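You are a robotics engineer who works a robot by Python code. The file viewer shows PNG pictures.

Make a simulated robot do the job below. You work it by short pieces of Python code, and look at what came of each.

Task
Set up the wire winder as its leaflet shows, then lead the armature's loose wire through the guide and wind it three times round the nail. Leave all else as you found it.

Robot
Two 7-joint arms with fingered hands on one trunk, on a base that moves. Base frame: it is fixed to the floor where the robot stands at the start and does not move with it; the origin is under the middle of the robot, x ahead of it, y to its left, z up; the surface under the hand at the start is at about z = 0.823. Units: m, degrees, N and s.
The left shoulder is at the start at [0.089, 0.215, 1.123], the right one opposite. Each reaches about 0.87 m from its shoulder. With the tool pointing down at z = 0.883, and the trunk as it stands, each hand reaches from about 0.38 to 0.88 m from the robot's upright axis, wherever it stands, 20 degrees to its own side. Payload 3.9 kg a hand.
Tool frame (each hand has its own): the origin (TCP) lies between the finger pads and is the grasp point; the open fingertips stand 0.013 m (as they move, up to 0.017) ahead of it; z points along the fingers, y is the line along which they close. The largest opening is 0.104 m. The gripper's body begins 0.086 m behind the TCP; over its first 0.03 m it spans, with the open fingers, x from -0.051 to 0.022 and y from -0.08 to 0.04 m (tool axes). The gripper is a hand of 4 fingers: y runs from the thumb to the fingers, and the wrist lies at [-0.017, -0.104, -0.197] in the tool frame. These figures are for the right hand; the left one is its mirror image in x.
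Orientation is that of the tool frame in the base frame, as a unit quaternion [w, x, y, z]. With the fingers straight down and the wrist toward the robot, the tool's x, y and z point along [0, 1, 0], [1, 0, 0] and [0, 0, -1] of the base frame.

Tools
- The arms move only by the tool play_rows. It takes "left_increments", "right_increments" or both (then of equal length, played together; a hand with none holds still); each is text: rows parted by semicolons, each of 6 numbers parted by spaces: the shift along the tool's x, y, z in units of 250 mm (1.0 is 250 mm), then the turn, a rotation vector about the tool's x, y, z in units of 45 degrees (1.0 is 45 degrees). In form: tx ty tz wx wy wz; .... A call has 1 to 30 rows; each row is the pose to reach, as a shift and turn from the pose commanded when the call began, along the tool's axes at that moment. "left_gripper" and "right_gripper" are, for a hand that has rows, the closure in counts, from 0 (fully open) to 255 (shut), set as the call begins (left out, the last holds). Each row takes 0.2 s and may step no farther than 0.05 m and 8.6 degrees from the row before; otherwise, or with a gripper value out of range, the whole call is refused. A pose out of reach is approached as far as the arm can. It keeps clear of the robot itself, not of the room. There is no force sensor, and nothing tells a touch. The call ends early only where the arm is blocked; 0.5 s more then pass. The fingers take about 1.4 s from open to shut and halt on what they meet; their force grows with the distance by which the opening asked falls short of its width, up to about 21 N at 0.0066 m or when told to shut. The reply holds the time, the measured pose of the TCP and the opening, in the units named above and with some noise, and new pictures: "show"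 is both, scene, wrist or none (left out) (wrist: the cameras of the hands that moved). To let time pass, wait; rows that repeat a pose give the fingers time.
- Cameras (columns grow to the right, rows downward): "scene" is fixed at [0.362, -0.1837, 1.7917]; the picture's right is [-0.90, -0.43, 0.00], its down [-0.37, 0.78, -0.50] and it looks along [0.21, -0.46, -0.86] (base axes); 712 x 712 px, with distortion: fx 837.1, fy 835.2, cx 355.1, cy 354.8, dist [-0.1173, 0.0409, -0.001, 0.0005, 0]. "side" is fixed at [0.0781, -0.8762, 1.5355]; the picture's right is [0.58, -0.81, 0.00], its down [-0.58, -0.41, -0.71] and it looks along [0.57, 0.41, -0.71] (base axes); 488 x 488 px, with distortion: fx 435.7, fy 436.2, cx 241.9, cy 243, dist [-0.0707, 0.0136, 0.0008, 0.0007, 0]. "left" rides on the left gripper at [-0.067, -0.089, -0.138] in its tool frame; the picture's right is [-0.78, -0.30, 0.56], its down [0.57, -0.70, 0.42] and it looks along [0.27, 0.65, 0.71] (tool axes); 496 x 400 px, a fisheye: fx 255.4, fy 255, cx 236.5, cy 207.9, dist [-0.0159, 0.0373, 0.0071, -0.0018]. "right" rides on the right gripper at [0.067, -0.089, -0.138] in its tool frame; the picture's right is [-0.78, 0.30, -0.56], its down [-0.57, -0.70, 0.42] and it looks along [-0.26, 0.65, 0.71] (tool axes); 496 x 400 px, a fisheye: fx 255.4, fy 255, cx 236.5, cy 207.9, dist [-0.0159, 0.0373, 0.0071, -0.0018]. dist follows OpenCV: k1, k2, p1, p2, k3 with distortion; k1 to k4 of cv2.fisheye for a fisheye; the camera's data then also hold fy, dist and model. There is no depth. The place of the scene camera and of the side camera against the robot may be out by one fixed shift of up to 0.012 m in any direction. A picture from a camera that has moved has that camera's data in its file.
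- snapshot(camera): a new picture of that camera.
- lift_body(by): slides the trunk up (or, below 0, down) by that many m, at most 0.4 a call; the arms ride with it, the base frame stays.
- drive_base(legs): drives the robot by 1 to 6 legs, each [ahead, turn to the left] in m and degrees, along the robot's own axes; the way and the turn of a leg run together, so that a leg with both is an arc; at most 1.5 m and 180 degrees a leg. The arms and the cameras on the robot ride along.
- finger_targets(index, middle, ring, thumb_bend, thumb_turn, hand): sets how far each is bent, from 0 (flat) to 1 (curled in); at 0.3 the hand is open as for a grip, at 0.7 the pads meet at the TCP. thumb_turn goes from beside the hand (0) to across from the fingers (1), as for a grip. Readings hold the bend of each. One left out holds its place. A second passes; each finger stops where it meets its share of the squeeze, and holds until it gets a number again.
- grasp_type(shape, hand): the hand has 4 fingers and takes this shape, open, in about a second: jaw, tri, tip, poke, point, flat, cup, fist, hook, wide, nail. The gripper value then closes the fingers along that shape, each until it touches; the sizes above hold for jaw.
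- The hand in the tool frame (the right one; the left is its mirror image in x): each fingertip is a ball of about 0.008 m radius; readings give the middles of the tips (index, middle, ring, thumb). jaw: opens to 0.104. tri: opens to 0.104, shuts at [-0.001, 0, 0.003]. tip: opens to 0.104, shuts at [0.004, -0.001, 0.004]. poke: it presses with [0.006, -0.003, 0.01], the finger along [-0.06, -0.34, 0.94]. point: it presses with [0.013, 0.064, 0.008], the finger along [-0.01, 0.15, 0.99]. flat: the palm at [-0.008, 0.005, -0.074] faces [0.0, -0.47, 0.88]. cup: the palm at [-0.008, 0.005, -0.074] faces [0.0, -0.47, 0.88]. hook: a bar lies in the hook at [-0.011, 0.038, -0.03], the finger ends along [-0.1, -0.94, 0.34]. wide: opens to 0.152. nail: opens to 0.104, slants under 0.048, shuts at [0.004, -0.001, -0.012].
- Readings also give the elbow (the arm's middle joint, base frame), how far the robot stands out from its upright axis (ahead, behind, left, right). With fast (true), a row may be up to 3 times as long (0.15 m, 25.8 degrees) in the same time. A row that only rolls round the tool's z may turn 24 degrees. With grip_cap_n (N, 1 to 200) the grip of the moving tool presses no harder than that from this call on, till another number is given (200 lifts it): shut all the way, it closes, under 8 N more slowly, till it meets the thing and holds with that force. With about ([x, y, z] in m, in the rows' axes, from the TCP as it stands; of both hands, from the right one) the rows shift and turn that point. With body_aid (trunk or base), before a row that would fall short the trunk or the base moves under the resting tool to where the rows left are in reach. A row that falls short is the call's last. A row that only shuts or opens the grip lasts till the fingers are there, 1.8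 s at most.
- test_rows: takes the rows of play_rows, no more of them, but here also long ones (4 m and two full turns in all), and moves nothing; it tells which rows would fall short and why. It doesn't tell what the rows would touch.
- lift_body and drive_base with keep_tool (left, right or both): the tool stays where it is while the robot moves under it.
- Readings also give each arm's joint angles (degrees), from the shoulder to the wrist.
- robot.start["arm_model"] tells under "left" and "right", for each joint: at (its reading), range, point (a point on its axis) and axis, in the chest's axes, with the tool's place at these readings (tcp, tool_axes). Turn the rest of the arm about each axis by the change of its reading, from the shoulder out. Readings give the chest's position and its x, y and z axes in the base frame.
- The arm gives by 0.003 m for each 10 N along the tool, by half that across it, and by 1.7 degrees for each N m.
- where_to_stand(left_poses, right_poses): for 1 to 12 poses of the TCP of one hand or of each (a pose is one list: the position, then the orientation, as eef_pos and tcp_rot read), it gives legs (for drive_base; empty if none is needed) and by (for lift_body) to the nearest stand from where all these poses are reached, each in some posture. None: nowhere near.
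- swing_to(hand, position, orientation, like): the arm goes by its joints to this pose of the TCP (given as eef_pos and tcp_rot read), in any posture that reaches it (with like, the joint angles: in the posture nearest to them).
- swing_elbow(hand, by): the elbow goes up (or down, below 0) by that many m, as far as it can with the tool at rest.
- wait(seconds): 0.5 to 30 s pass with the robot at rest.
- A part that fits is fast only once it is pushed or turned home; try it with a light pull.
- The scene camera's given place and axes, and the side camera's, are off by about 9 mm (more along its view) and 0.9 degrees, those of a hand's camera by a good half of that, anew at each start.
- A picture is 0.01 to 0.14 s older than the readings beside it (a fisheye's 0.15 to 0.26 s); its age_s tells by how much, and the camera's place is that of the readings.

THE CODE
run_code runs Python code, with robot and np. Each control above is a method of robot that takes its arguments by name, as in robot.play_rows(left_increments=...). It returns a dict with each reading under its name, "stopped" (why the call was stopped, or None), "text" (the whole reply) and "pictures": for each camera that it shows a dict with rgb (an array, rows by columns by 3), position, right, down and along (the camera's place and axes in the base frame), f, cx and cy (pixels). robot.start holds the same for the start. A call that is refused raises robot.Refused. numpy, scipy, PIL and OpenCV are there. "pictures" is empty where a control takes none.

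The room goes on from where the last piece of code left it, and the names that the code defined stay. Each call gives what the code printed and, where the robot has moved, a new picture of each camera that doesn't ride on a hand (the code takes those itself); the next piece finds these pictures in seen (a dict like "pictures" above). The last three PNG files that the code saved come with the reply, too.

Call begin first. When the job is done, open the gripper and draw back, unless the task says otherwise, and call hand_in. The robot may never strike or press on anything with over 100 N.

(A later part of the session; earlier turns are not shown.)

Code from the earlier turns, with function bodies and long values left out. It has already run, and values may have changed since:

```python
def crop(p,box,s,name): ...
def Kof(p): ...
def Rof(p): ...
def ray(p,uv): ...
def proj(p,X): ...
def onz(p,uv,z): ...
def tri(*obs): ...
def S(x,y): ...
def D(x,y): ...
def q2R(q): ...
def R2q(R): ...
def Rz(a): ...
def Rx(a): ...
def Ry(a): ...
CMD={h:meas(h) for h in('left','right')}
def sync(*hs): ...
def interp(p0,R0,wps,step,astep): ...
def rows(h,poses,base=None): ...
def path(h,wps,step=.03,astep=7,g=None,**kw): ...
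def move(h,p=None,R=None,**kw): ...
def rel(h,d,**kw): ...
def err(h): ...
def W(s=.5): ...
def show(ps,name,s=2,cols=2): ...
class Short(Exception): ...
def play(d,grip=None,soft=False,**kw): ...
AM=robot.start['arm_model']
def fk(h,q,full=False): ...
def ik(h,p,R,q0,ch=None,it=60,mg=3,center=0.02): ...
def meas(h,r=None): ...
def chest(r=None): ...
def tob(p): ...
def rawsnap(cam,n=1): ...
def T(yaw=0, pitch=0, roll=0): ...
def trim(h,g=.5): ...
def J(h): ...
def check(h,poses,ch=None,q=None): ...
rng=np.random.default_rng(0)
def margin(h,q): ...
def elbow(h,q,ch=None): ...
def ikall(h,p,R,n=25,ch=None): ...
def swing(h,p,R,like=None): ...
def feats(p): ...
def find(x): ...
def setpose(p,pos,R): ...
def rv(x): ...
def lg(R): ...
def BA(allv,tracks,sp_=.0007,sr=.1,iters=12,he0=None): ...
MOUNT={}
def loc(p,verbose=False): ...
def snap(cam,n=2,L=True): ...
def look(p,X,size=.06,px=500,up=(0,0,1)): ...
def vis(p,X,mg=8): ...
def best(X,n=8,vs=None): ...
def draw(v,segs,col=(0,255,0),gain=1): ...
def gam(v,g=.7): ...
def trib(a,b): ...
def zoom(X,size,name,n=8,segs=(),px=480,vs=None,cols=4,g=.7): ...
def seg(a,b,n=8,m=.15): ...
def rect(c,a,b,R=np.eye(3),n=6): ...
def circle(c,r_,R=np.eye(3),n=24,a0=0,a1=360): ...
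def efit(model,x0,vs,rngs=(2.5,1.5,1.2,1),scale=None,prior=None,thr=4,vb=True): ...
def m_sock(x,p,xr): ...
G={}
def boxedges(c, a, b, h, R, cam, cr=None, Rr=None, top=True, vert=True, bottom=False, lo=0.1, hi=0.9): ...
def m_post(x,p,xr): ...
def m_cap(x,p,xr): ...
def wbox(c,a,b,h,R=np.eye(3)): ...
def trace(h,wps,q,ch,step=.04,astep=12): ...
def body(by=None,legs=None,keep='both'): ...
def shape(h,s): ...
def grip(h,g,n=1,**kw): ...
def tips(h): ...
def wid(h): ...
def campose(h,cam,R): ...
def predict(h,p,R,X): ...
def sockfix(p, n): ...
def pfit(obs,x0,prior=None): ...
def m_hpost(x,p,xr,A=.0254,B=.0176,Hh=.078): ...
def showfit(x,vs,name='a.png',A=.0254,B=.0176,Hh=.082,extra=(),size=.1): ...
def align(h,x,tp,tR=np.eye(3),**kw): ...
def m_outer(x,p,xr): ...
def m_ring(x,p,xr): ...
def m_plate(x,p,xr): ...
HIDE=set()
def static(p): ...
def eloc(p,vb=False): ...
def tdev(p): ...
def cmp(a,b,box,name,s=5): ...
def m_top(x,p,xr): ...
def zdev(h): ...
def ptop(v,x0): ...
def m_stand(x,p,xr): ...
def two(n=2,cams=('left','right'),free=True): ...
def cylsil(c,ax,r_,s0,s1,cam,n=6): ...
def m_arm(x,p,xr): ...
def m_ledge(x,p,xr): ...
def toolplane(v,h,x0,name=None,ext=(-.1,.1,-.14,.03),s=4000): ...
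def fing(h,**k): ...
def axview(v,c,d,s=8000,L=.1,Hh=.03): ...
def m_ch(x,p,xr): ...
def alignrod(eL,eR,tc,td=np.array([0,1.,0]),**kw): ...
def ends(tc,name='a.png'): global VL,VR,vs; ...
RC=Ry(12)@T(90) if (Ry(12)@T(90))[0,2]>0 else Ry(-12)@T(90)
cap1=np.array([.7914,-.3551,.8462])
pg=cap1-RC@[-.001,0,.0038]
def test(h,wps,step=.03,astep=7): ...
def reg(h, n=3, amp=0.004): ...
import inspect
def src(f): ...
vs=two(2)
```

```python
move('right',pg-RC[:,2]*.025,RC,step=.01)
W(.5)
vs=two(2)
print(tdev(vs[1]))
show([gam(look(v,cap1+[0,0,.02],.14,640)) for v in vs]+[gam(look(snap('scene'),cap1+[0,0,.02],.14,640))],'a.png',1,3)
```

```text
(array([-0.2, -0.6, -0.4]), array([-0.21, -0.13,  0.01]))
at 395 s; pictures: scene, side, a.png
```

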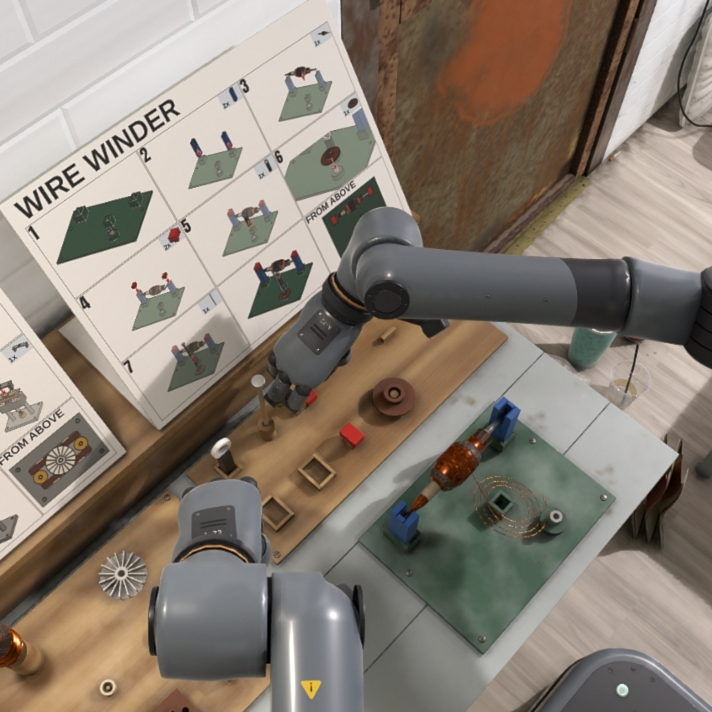

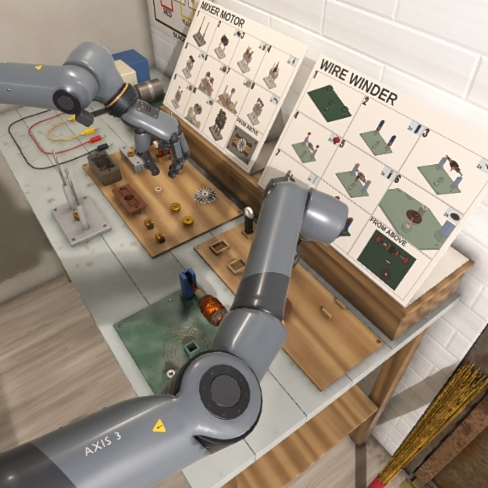

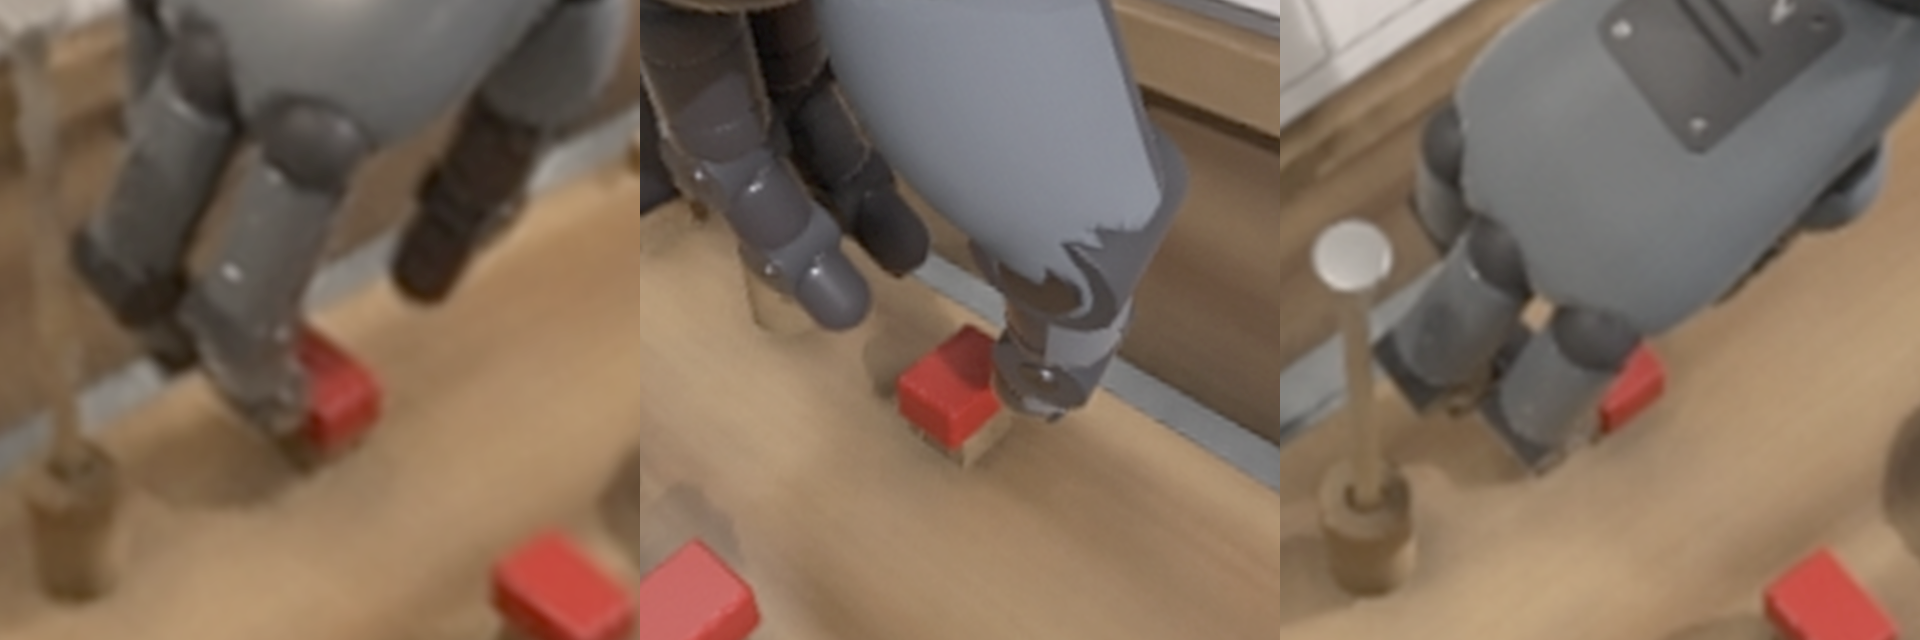

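```python
move('right',pg,RC,step=.005)
W(.5)
vs=two(2)
print(tdev(vs[1]))
a=[gam(look(v,cap1+[0,0,.005],.1,480)) for v in vs]
grip('right',255,n=3,grip_cap_n=8)
W(.5)
print(wid('right'),tips('right'))
vs=two(2)
print(tdev(vs[1]))
show(a+[gam(look(v,cap1+[0,0,.005],.1,480)) for v in vs],'a.png',1,4)
```

```text
(array([-0.3,  0.7, -0. ]), array([-0.38, -0.24,  0.56]))
0.0145 [[ 0.0078  0.0143  0.004 ]
 [-0.0114  0.0122  0.0046]
 [-0.0306 -0.0055 -0.0633]
 [ 0.     -0.0162  0.003 ]]
(array([-0.4,  0.4,  0.2]), array([-0.33, -0.32,  0.44]))
at 399 s; pictures: scene, side, a.png
```

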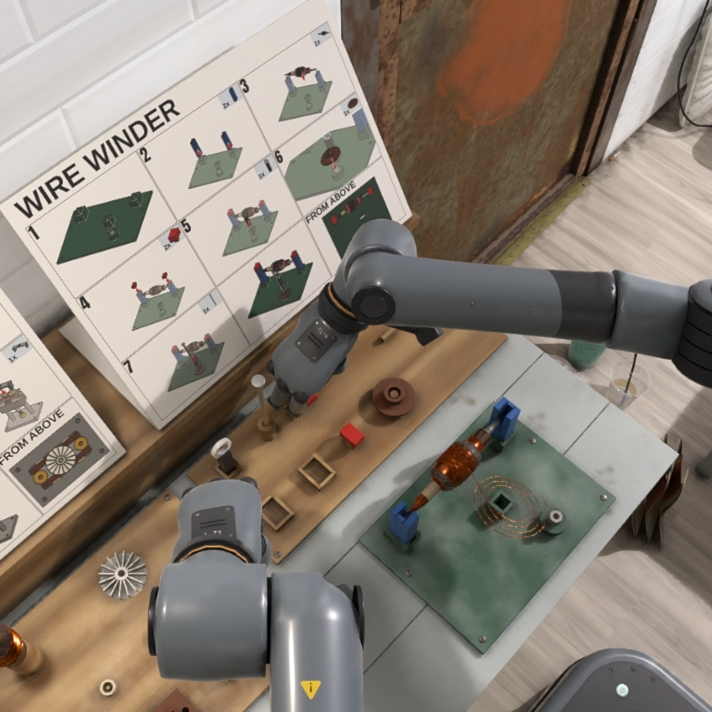

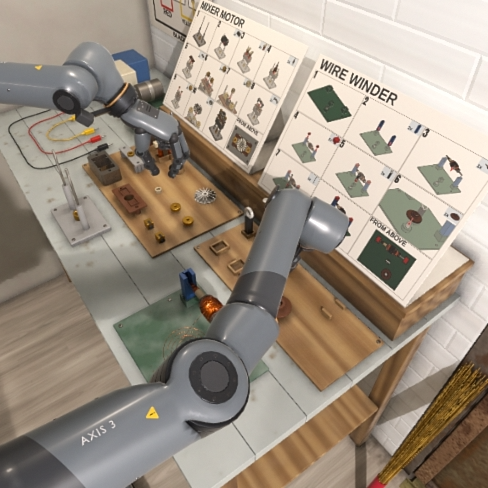

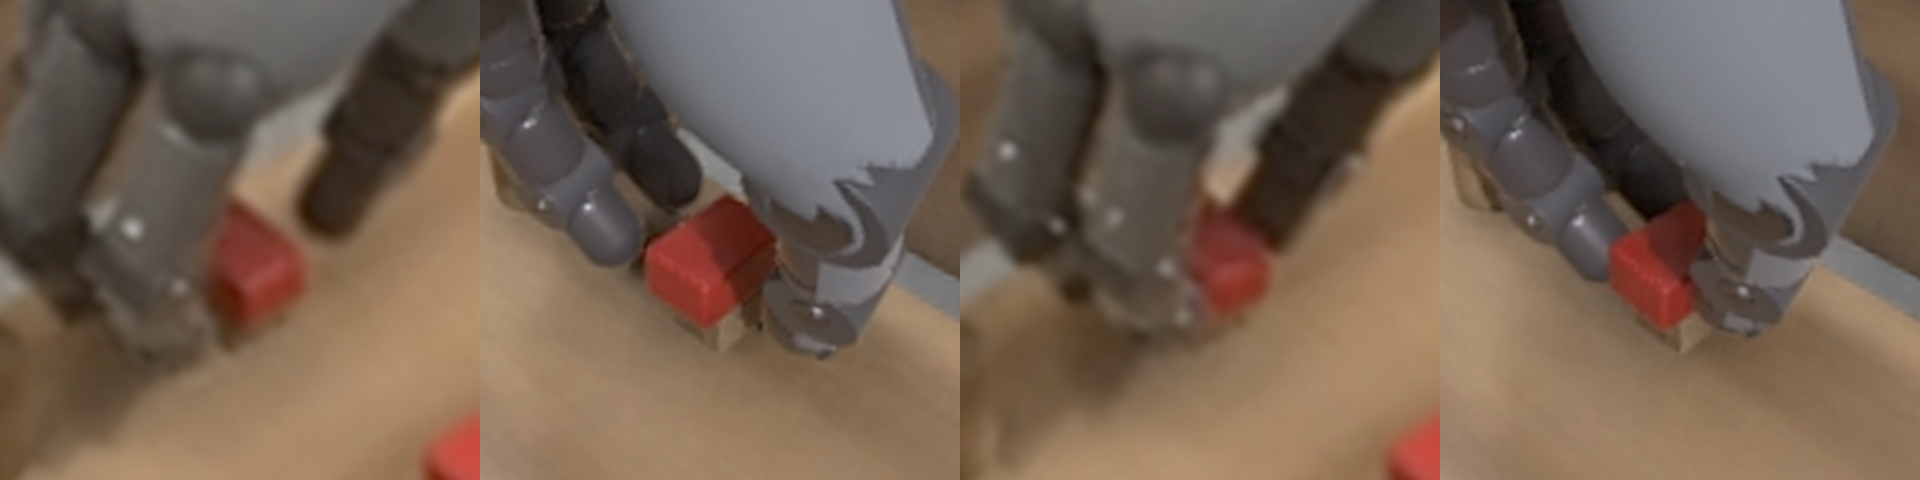

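```python
rel('right',[0,0,.016],step=.004)
print(wid('right'),tips('right'))
rel('right',[0,0,.02],step=.01)
W(.5)
vs=two(2)
X=cap1+[0,0,.036]
print(wid('right'),tips('right'))
show([gam(look(v,X-[0,0,.01],.1,640)) for v in vs],'a.png',1,4)
```

```text
0.0145 [[ 0.0077  0.0133  0.0045]
 [-0.0114  0.0122  0.0046]
 [-0.0306 -0.0055 -0.0633]
 [ 0.     -0.0162  0.003 ]]
0.0145 [[ 0.0077  0.0133  0.0045]
 [-0.0114  0.0122  0.0046]
 [-0.0306 -0.0055 -0.0633]
 [ 0.     -0.0162  0.003 ]]
at 401 s; pictures: scene, side, a.png
```

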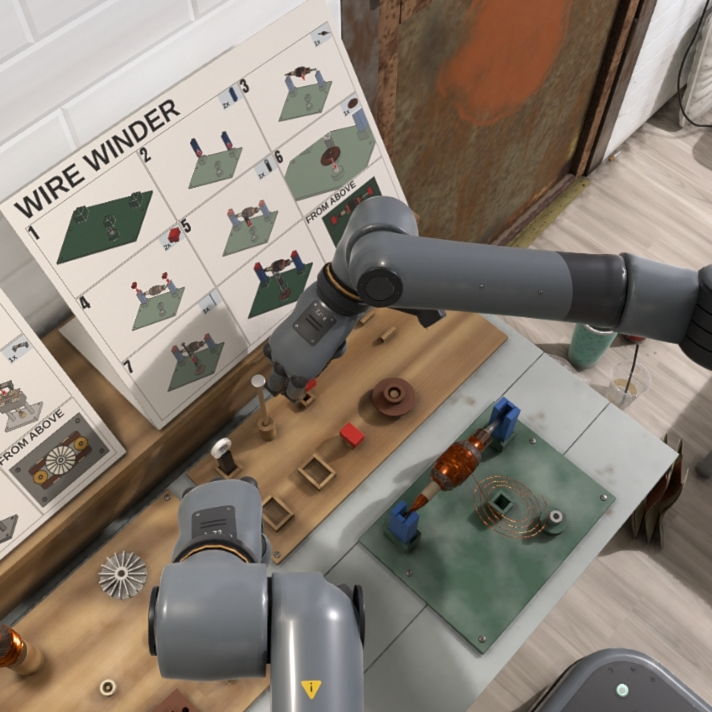

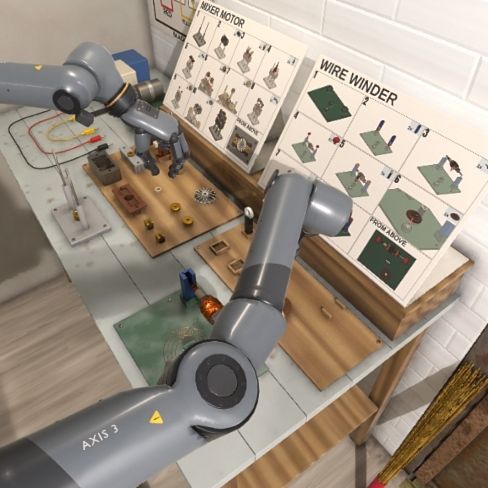

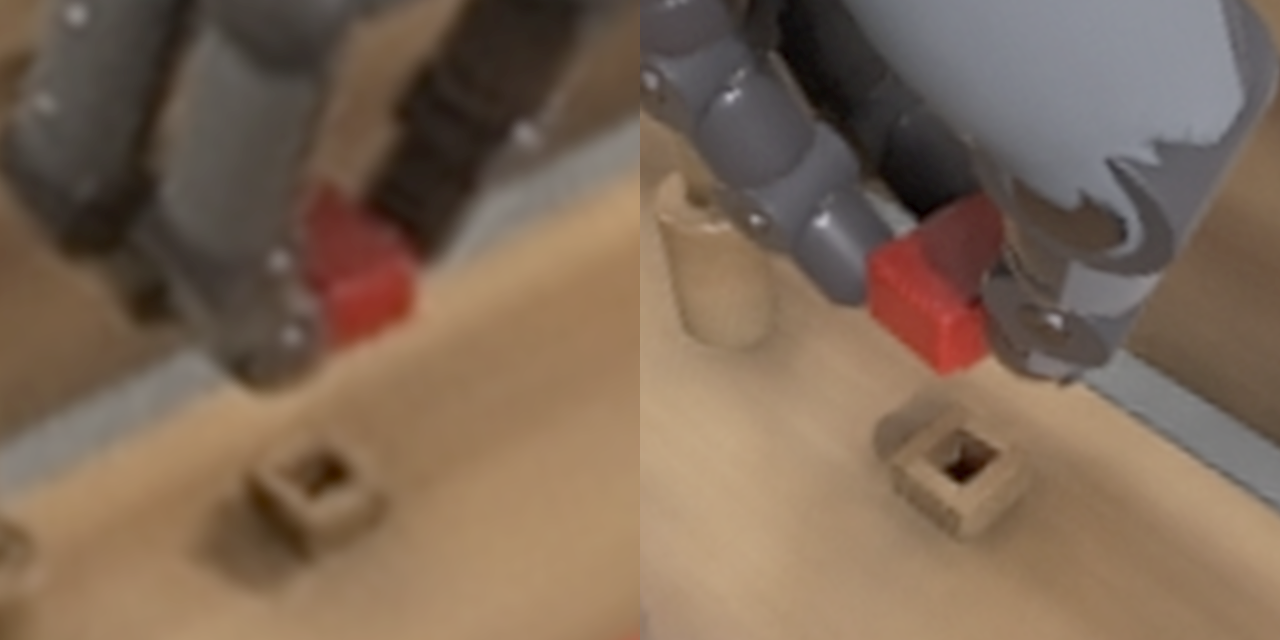

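```python
v=vs[1];print(G['cap1'])
Xh=np.array([cap1[0],cap1[1],.8395])
def m_hold(x,p,xr): return rect(x[:3],x[3],x[4],n=8)+rect(x[:3]+[x[7],x[8],0],x[5],x[6],n=8)
V=gam(look(v,Xh,.05,700));V0=gam(look(vs[0],Xh,.05,700))
segs=[np.array([Xh+[a,b,0] for a,b in [(s,t),(-s,t),(-s,-t),(s,-t),(s,t)]]) for s,t in[(.004,.004),(.008,.008)]]
show([draw(V,segs),draw(V0,segs)],'a.png',1,2)
```

```text
[ 0.7914 -0.3551  0.8518  0.0248  0.017  -0.3716  0.0119]
at 401 s; pictures: a.png
```

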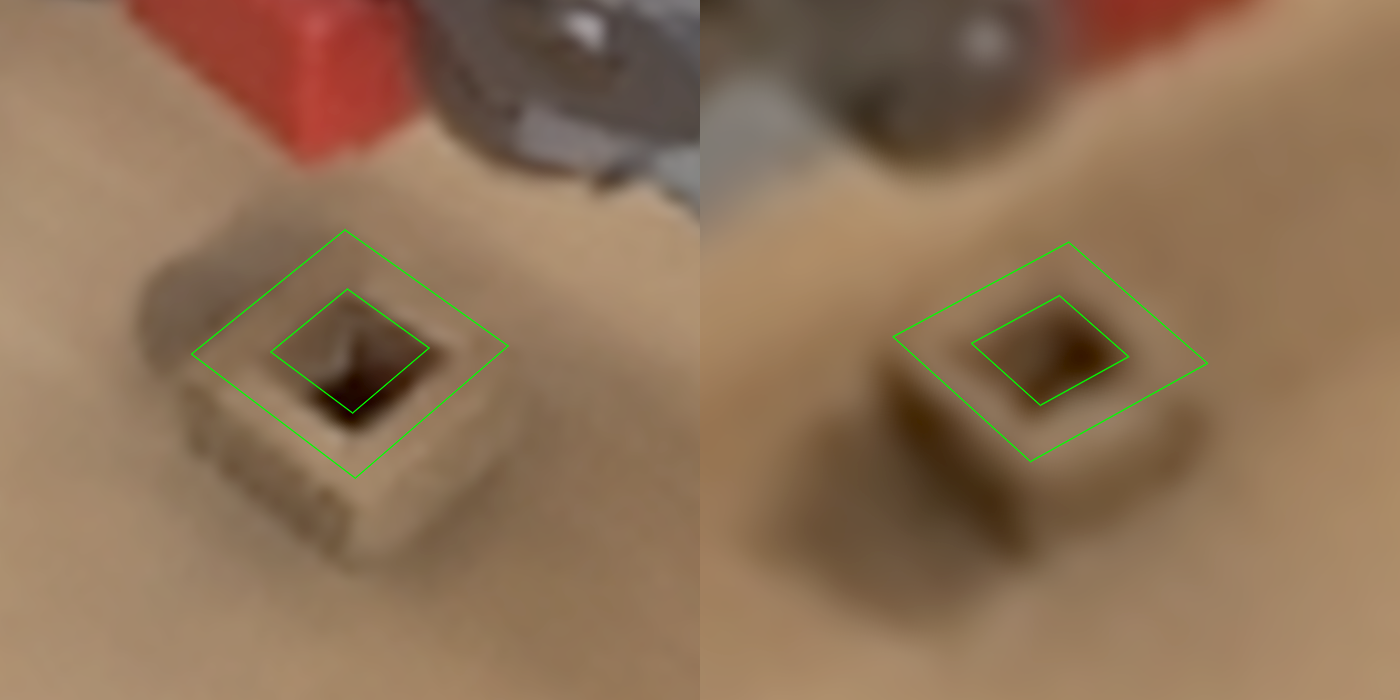

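```python
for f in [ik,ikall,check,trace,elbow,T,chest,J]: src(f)
print(MOUNT['left'], MOUNT['right'])
postR=np.array([.5861,-.4827,.9095]);postL=np.array([.5861,-.3087,.9095])
off=pg-cap1
tgt=postR+[0,0,.006+.03]+off
p0=CMD['right'][0]
wps=[(p0+[0,-.02,.03],RC),(np.array([.72,-.42,.96]),RC),(tgt+[0,0,.015],RC),(tgt,RC)]
test('right',wps)
```

```text
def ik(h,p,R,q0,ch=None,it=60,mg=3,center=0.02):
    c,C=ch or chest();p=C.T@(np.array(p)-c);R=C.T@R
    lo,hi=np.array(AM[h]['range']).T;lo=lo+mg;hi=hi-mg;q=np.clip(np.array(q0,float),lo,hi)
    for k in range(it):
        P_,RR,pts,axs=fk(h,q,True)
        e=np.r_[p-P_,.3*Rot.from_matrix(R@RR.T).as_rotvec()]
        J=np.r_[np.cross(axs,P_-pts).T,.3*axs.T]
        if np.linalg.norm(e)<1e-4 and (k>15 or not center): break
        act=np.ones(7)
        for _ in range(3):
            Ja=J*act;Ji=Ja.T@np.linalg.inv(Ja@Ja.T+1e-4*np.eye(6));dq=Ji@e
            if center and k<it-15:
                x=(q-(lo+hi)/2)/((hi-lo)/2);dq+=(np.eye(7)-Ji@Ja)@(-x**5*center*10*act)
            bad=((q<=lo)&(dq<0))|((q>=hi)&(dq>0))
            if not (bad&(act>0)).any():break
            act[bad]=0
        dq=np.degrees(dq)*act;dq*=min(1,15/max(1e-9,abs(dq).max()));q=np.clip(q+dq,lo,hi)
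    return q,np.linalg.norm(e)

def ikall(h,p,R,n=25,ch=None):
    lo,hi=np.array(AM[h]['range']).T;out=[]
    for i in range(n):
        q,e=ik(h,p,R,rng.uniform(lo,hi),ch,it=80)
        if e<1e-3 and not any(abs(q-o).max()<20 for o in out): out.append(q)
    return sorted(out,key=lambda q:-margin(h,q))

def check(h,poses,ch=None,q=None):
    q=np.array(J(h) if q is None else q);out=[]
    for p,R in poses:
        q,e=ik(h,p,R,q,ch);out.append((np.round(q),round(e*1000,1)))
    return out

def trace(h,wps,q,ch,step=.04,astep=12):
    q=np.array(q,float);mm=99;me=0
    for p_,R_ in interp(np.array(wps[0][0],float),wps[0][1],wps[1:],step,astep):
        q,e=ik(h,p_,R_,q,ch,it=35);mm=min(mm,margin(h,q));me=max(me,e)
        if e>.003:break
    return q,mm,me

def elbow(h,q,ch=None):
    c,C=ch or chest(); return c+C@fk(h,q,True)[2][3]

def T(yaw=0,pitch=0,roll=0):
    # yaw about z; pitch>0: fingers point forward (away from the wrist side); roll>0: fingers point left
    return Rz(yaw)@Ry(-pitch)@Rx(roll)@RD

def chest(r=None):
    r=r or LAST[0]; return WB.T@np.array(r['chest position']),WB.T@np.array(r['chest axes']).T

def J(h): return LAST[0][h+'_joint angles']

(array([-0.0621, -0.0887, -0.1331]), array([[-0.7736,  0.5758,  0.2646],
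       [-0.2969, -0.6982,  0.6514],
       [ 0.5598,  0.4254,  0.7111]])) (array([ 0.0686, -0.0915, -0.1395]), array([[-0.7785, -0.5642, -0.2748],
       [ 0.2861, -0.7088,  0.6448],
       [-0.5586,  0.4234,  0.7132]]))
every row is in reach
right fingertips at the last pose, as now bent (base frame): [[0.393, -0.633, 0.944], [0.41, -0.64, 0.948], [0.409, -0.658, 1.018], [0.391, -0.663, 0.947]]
at 401 s; pictures: scene, side
```

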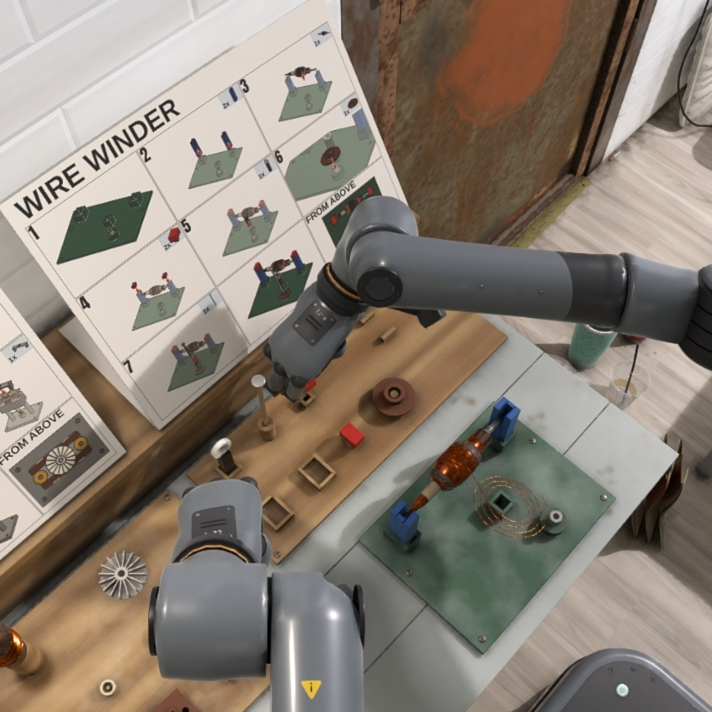

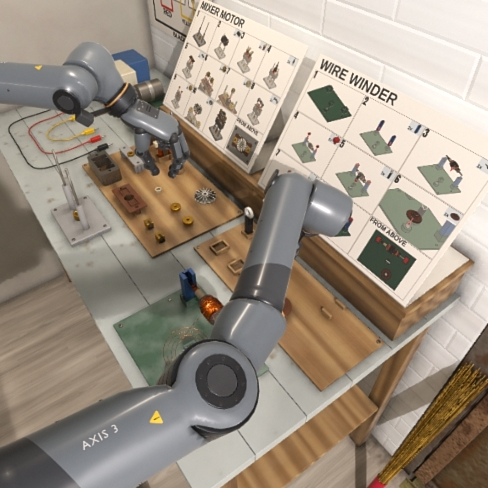

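```python
path('right',wps,step=.02)
HS=np.array([[0,0,0,.022],[-.01,.03,-.03,.033],[0,-.03,-.04,.025],[-.012,0,-.07,.045],[-.014,-.03,-.11,.05],[-.016,-.065,-.15,.045],[-.017,-.104,-.197,.062],[.067,-.089,-.138,.028]])
def hsph(h,p,R,q=None,ch=None):
    S=HS.copy()
    if h=='left':S[:,0]*=-1
    S[:,:3]=p+S[:,:3]@R.T
    if q is not None:
        e=elbow(h,q,ch);w=S[6,:3]
        S=np.vstack([S]+[np.r_[w+(e-w)*t,.058] for t in(.2,.4,.6,.8,1)])
    return S
def segd(X,a,b):
    a=np.array(a);b=np.array(b);t=np.clip((X-a)@(b-a)/((b-a)@(b-a)),0,1);return np.linalg.norm(X-a-t[:,None]*(b-a),axis=1)
OBS={'postL':([.586,-.3087,.83],[.586,-.3087,.912],.016),'postR':([.586,-.4827,.83],[.586,-.4827,.912],.016),'arm':([.586,-.44,.8895],[.586,-.35,.8895],.02),
 'nail':([.7855,-.2898,.83],[.7855,-.2898,.975],.008),'guide':([.791,-.226,.83],[.791,-.226,.9],.013),'rod1':([.49,.013,.83],[.49,.013,1.],.008),'rod2':([.49,.1,.83],[.49,.1,1.],.008),'marm':([.78,.08,.83],[.78,.08,1.],.022),
 'coil':([.47,-.44,.83],[.53,-.41,.83],.04)}
def clear(S,other=None,skip=(),vb=False):
    X=S[:,:3];r=S[:,3];d={}
    d['bench']=np.where(X[:,0]>.41-r,X[:,2]-.832-r,1).min()
    d['ledge']=(np.hypot(np.maximum(.8384-X[:,0],0),np.maximum(X[:,2]-.922,0))-r).min()
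    d['leaf']=np.where(X[:,2]>.9,((.309+.5765*X[:,2]-X[:,0])/1.154-r),1).min()
    for k,(a,b,rr) in OBS.items():
        if k not in skip:d[k]=(segd(X,a,b)-r-rr).min()
    if other is not None:d['other']=(np.linalg.norm(X[:,None]-other[None,:,:3],axis=2)-r[:,None]-other[None,:,3]).min()
    k=min(d,key=d.get)
    return (d[k],k)
def pclear(h,wps,other=None,skip=(),q=None,ch=None):
    q=np.array(J(h) if q is None else q);m=(9,'');mm=99;me=0
    for p_,R_ in interp(*CMD[h],wps,.02,8):
        q,e=ik(h,p_,R_,q,ch,it=25);mm=min(mm,margin(h,q));me=max(me,e);c=clear(hsph(h,p_,R_,q,ch),other,skip);m=min(m,c)
    return np.round(m[0],3),m[1],'margin',round(mm),'err',round(me,4),np.round(q)
def obsearch(h,X,want,other,dist=(.13,.22),n=4000,cl=.02,yaw=(-110,30),pitch=(0,75),roll=(-40,40),spread=12,keep=6):
    want=np.array(want,float);want/=np.linalg.norm(want);out=[];q0=J(h);ch=chest()
    for i in range(n):
        d=rv(np.radians(rng.normal(0,spread/1.7,3)))@want;L=rng.uniform(*dist);c=X+d*L
        a=(rng.uniform(*yaw),rng.uniform(*pitch),rng.uniform(*roll));R=T(*a);p=campose(h,c,R)
        dc=MOUNT[h][1].T@R.T@(-d)
        if dc[2]<.6:continue
        u=predict(h,p,R,X)
        if not((305<u[0]<440 if h=='left' else 50<u[0]<185) and 70<u[1]<330):continue
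        k=clear(hsph(h,p,R),other)
        if k[0]<cl:continue
        out.append((L+.05*np.arccos(min(1,d@want))+1e-4*abs(u[1]-200),a,p,R,u,L,d))
    out.sort(key=lambda o:o[0]);res=[]
    for o in out[:80]:
        q,e=ik(h,o[2],o[3],q0,ch,it=50)
        if e>1e-3 or margin(h,q)<6:continue
        k=clear(hsph(h,o[2],o[3],q,ch),other)
        if k[0]<cl:continue
        res.append((o[2],o[3]));print(len(res)-1,np.round(o[1]),np.round(o[2],3),np.round(o[4]),round(o[5],3),np.round(o[6],2),np.round(k[0],3),k[1],np.round(q),round(margin(h,q)))
        if len(res)>=keep:break
    return res
SR=hsph('right',postR+[0,0,.01]+off,RC,J('right'))
print(J('right'),J('left'))
res=obsearch('left',postR+[0,0,.005],[-.85,.45,.3],SR,n=12000)
```

```text
[45.3, 63.9, -41.3, 124.8, 87.8, -63.0, -32.1] [65.9, 95.1, -59.6, 121.7, 95.4, -50.2, 10.8]
0 [-27.  40.  38.] [ 0.632 -0.354  0.956] [408.  82.] 0.133 [-0.85  0.47  0.26] 0.022 other [ 44.  43. -77. 119. -34. -87.  68.] 25
1 [-31.  63.  19.] [ 0.63  -0.389  0.98 ] [434. 220.] 0.15 [-0.83  0.52  0.23] 0.022 other [ 22.  43. -58. 114. -68. -50.  96.] 30
2 [-36.  54.  27.] [ 0.627 -0.388  0.968] [409. 184.] 0.153 [-0.84  0.49  0.23] 0.02 other [ 29.  46. -66. 118. -53. -58.  83.] 26
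3 [-36.  56.  30.] [ 0.632 -0.369  0.973] [437. 156.] 0.151 [-0.8   0.56  0.21] 0.033 arm [ 29.  47. -66. 118. -56. -62.  84.] 26
4 [-32.  51.  39.] [ 0.609 -0.377  0.988] [432. 168.] 0.154 [-0.89  0.33  0.3 ] 0.022 other [ 35.  40. -72. 120. -50. -81.  68.] 24
5 [-16.  68.  -6.] [ 0.64  -0.393  0.973] [432. 247.] 0.149 [-0.77  0.6   0.2 ] 0.02 other [  5.  29. -37. 108. -93. -23. 118.] 36
at 405 s; pictures: scene, side
```

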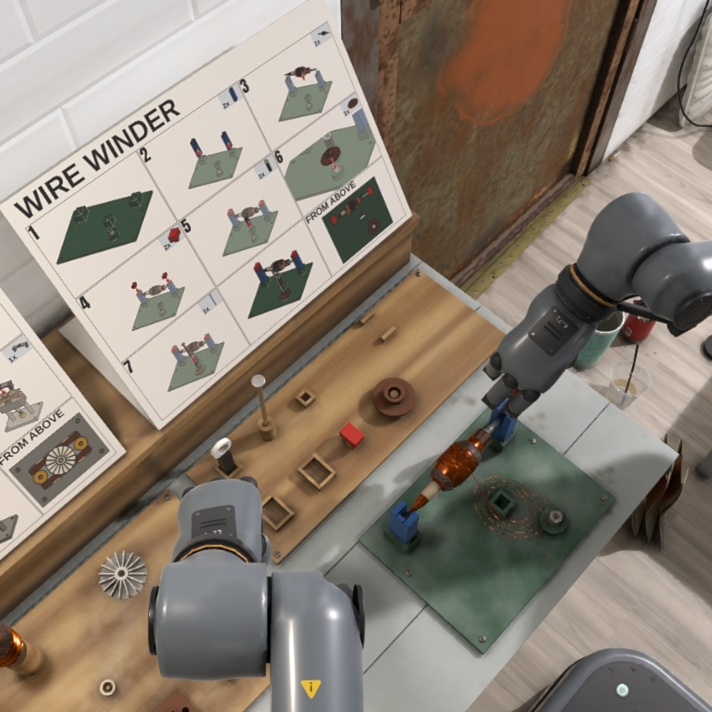

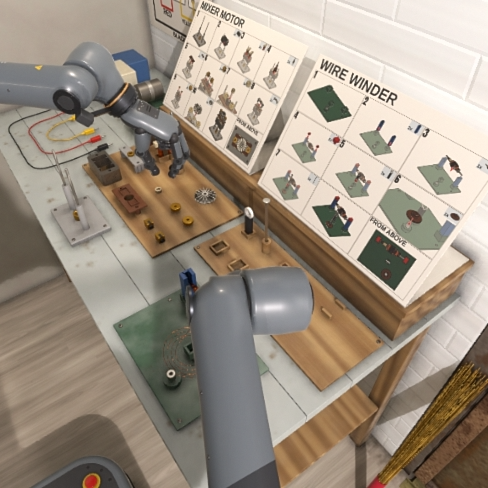

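```python
print(AM['left']['range'])
pl,Rl=res[3]
wl=[(np.array([.62,-.25,1.04]),T(-36,25,15)),(pl+[0,.03,.03],Rl),(pl,Rl)]
print(pclear('left',wl,SR))
test('left',wl)
for a in [(-50,45,10),(-60,45,0),(-45,45,0),(-60,55,10),(-70,50,10)]:
    R=T(*a);c=postR+np.array([-.125,.095,.06]);p=campose('left',c,R)
    wl2=[(p+[0,.05,.05],R),(p,R)]
    print(a,np.round(p,3),np.round(predict('left',p,R,postR)),pclear('left',wl2,SR))
```

```text
[[-66.0, 170.0], [-23.0, 147.0], [-147.0, 147.0], [2.0, 144.0], [-164.0, 164.0], [-115.0, 115.0], [-172.0, 172.0]]
(np.float64(0.033), 'arm', 'margin', 3, 'err', np.float64(0.0011), array([  3.,  23., -42., 115., -67., -37.,  64.]))
every row is in reach
left fingertips at the last pose, as now bent (base frame): [[0.483, -0.57, 0.982], [0.491, -0.553, 0.986], [0.445, -0.511, 1.001], [0.475, -0.548, 0.957]]
(-50, 45, 10) [ 0.621 -0.447  0.947] [331. 246.] (np.float64(-0.021), 'other', 'margin', 9, 'err', np.float64(0.0), array([ 25.,  43., -55., 117., -23., -25.,  61.]))
(-60, 45, 0) [ 0.593 -0.493  0.938] [262. 292.] (np.float64(-0.056), 'other', 'margin', 10, 'err', np.float64(0.0), array([ 29.,  43., -57., 117.,  10., -13.,  38.]))
(-45, 45, 0) [ 0.616 -0.455  0.938] [312. 254.] (np.float64(-0.025), 'other', 'margin', 10, 'err', np.float64(0.0), array([ 23.,  41., -53., 116., -17., -21.,  61.]))
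(-60, 55, 10) [ 0.609 -0.475  0.973] [323. 310.] (np.float64(-0.039), 'other', 'margin', 9, 'err', np.float64(0.0), array([ 19.,  36., -48., 114., -23.,  -7.,  54.]))
(-70, 50, 10) [ 0.591 -0.499  0.96 ] [280. 321.] (np.float64(-0.059), 'other', 'margin', 9, 'err', np.float64(0.0), array([ 29.,  42., -56., 116.,   4.,  -7.,  37.]))
at 405 s; pictures: scene, side
```

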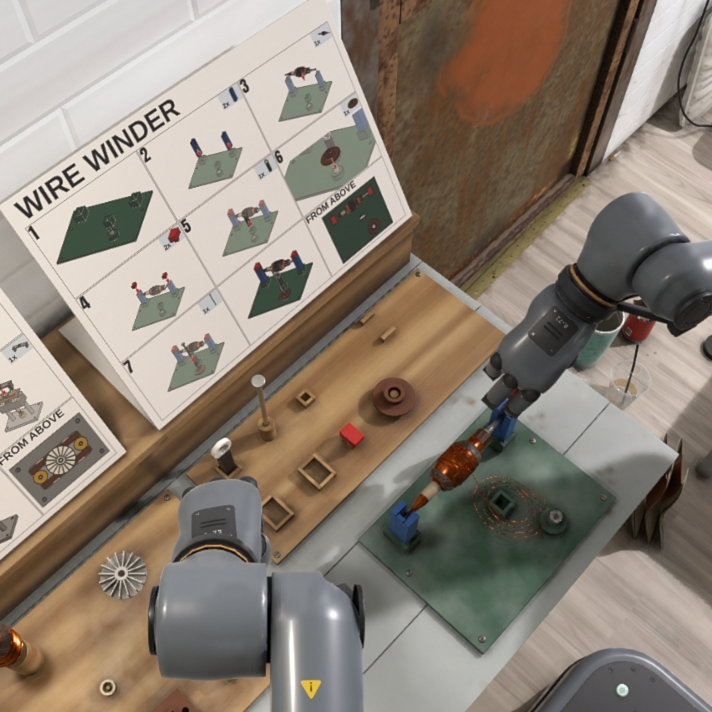

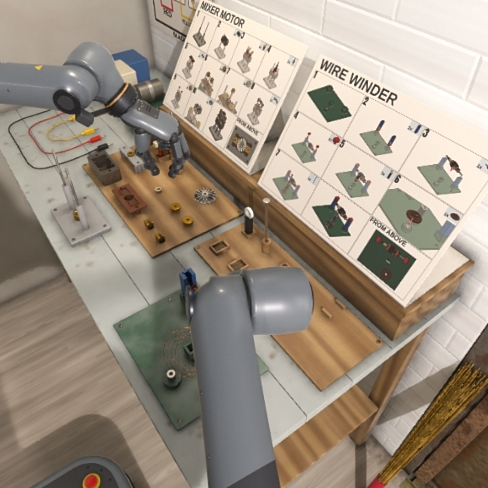

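```python
path('left',wl[:1]);print(J('left'),clear(hsph('left',*CMD['left'],J('left')),SR))
path('left',wl[1:2]);print(J('left'),clear(hsph('left',*CMD['left'],J('left')),SR))
path('left',wl[2:]);print(J('left'),clear(hsph('left',*CMD['left'],J('left')),SR))
W(.5)
vs=two(3)
print(tdev(vs[0]),tdev(vs[1]))
show([gam(v) for v in vs],'b.png',2,2)
X=postR+[0,0,.02]
segs=wbox(postR,.026,.018,.06)+wbox(postR+[0,0,.042],.026,.018,.012)
show([draw(gam(look(v,X,.08,800)),segs) for v in vs],'a.png',1,2)
```

```text
[48.2, 94.6, -58.2, 142.0, 20.8, -38.2, 63.7] (np.float64(0.10686438485701032), 'postL')
[32.6, 56.5, -66.3, 124.4, -51.2, -62.9, 86.2] (np.float64(0.046843364649633165), 'postL')
[33.4, 49.2, -70.2, 118.0, -55.1, -64.6, 86.9] (np.float64(0.032969060904293634), 'arm')
(array([ 1.6, -0.4,  0.3]), array([ 0.07, -0.01, -0.  ])) (array([-0.1, -0.8,  0.8]), array([-0.41, -0.1 ,  0.3 ]))
at 409 s; pictures: scene, side, b.png, a.png
```

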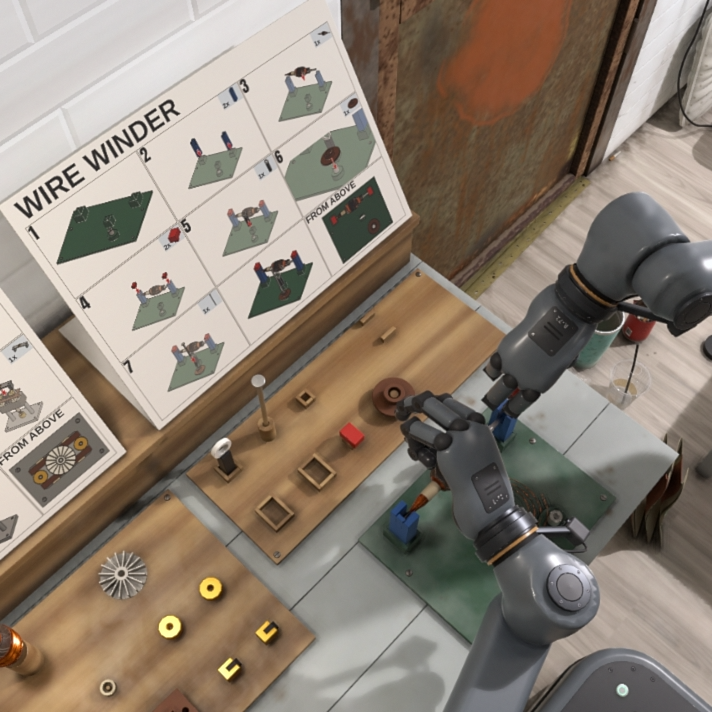

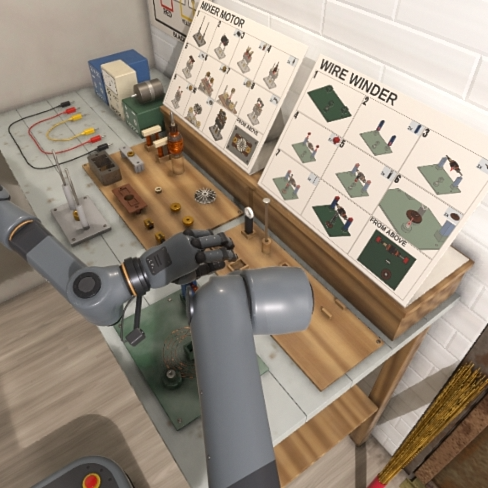

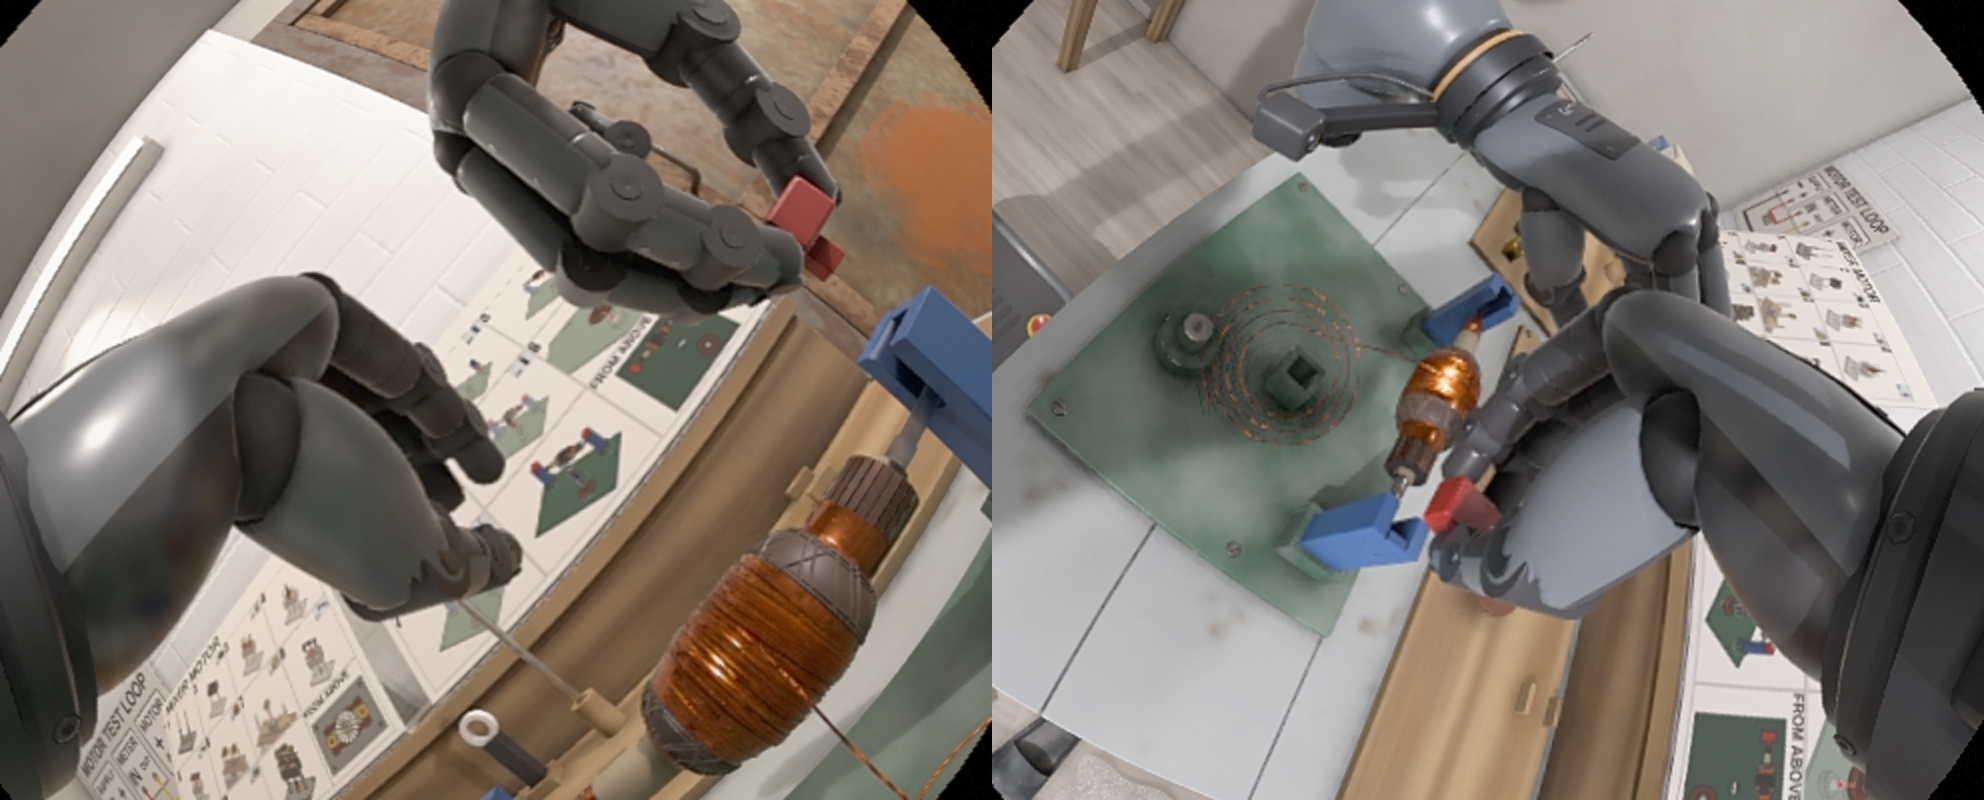

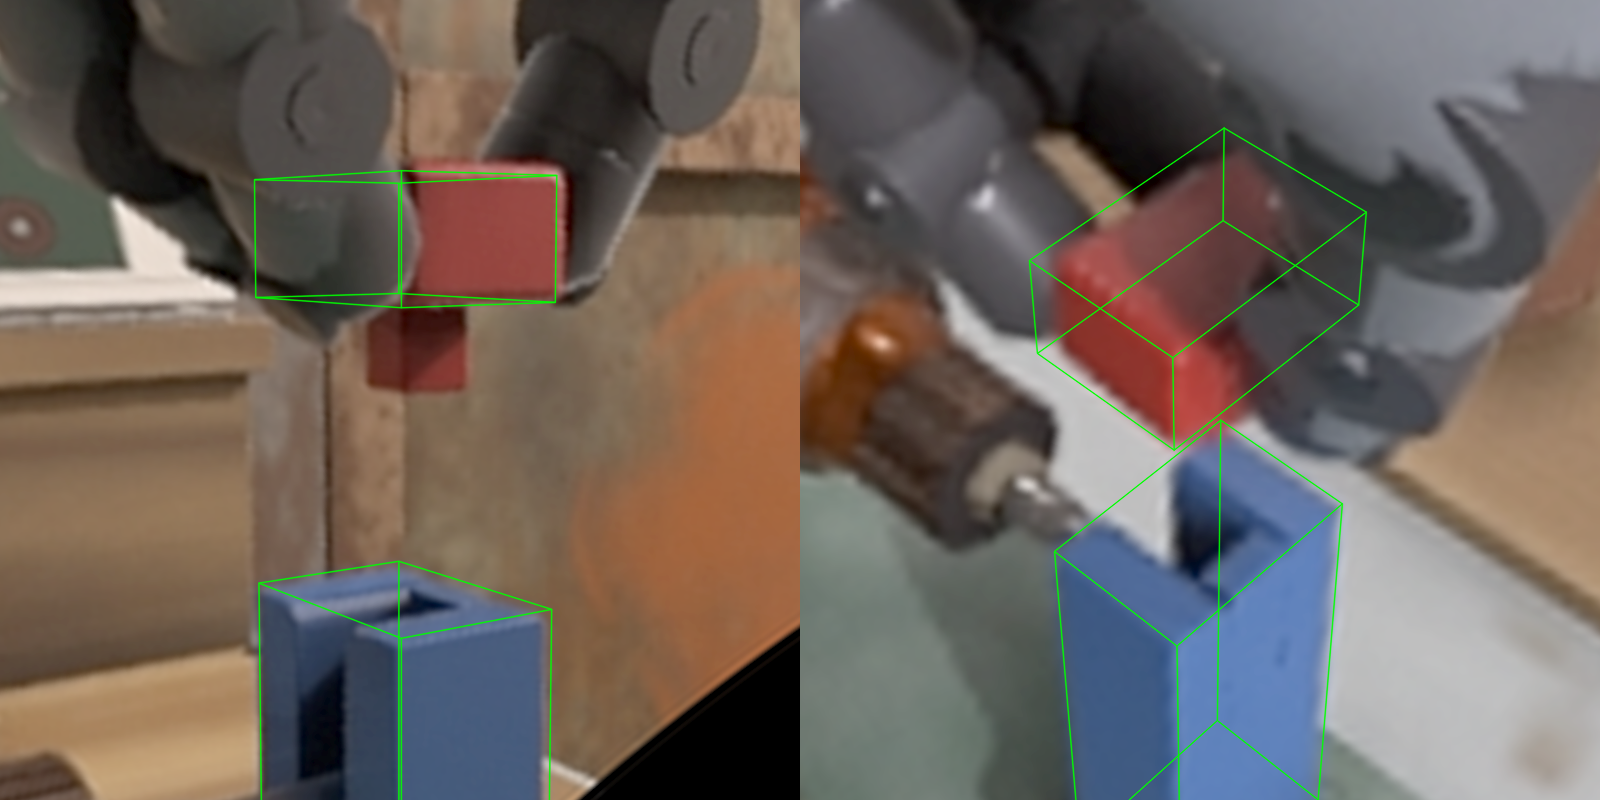

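```python
rel('right',[0,.001,-.018],step=.006);W(.5)
vs=two(3)
print(tdev(vs[0]),tdev(vs[1]))
X=postR+[0,0,.01]
def capsegs(c): return wbox(c+[0,0,.012],.0254,.0176,.012)+wbox(c,.0074,.0074,.008)
VV=[gam(look(v,X,.06,900)) for v in vs]
segs=wbox(postR,.0254,.0176,.06)+capsegs(postR+[0,0,.012])
show([draw(V,segs) for V in VV],'a.png',1,2)
for V in VV:print(np.round(V['right'],2),np.round(V['down'],2))
```

```text
(array([ 1.6, -0.3,  0.4]), array([ 0.09, -0.02,  0.01])) (array([ 0.2, -1.3, -0.4]), array([-0.33,  0.17,  0.27]))
[-0.58 -0.82  0.  ] [-0.15  0.1  -0.98]
[ 0.69 -0.73  0.  ] [-0.52 -0.49 -0.7 ]
at 411 s; pictures: scene, side, a.png
```

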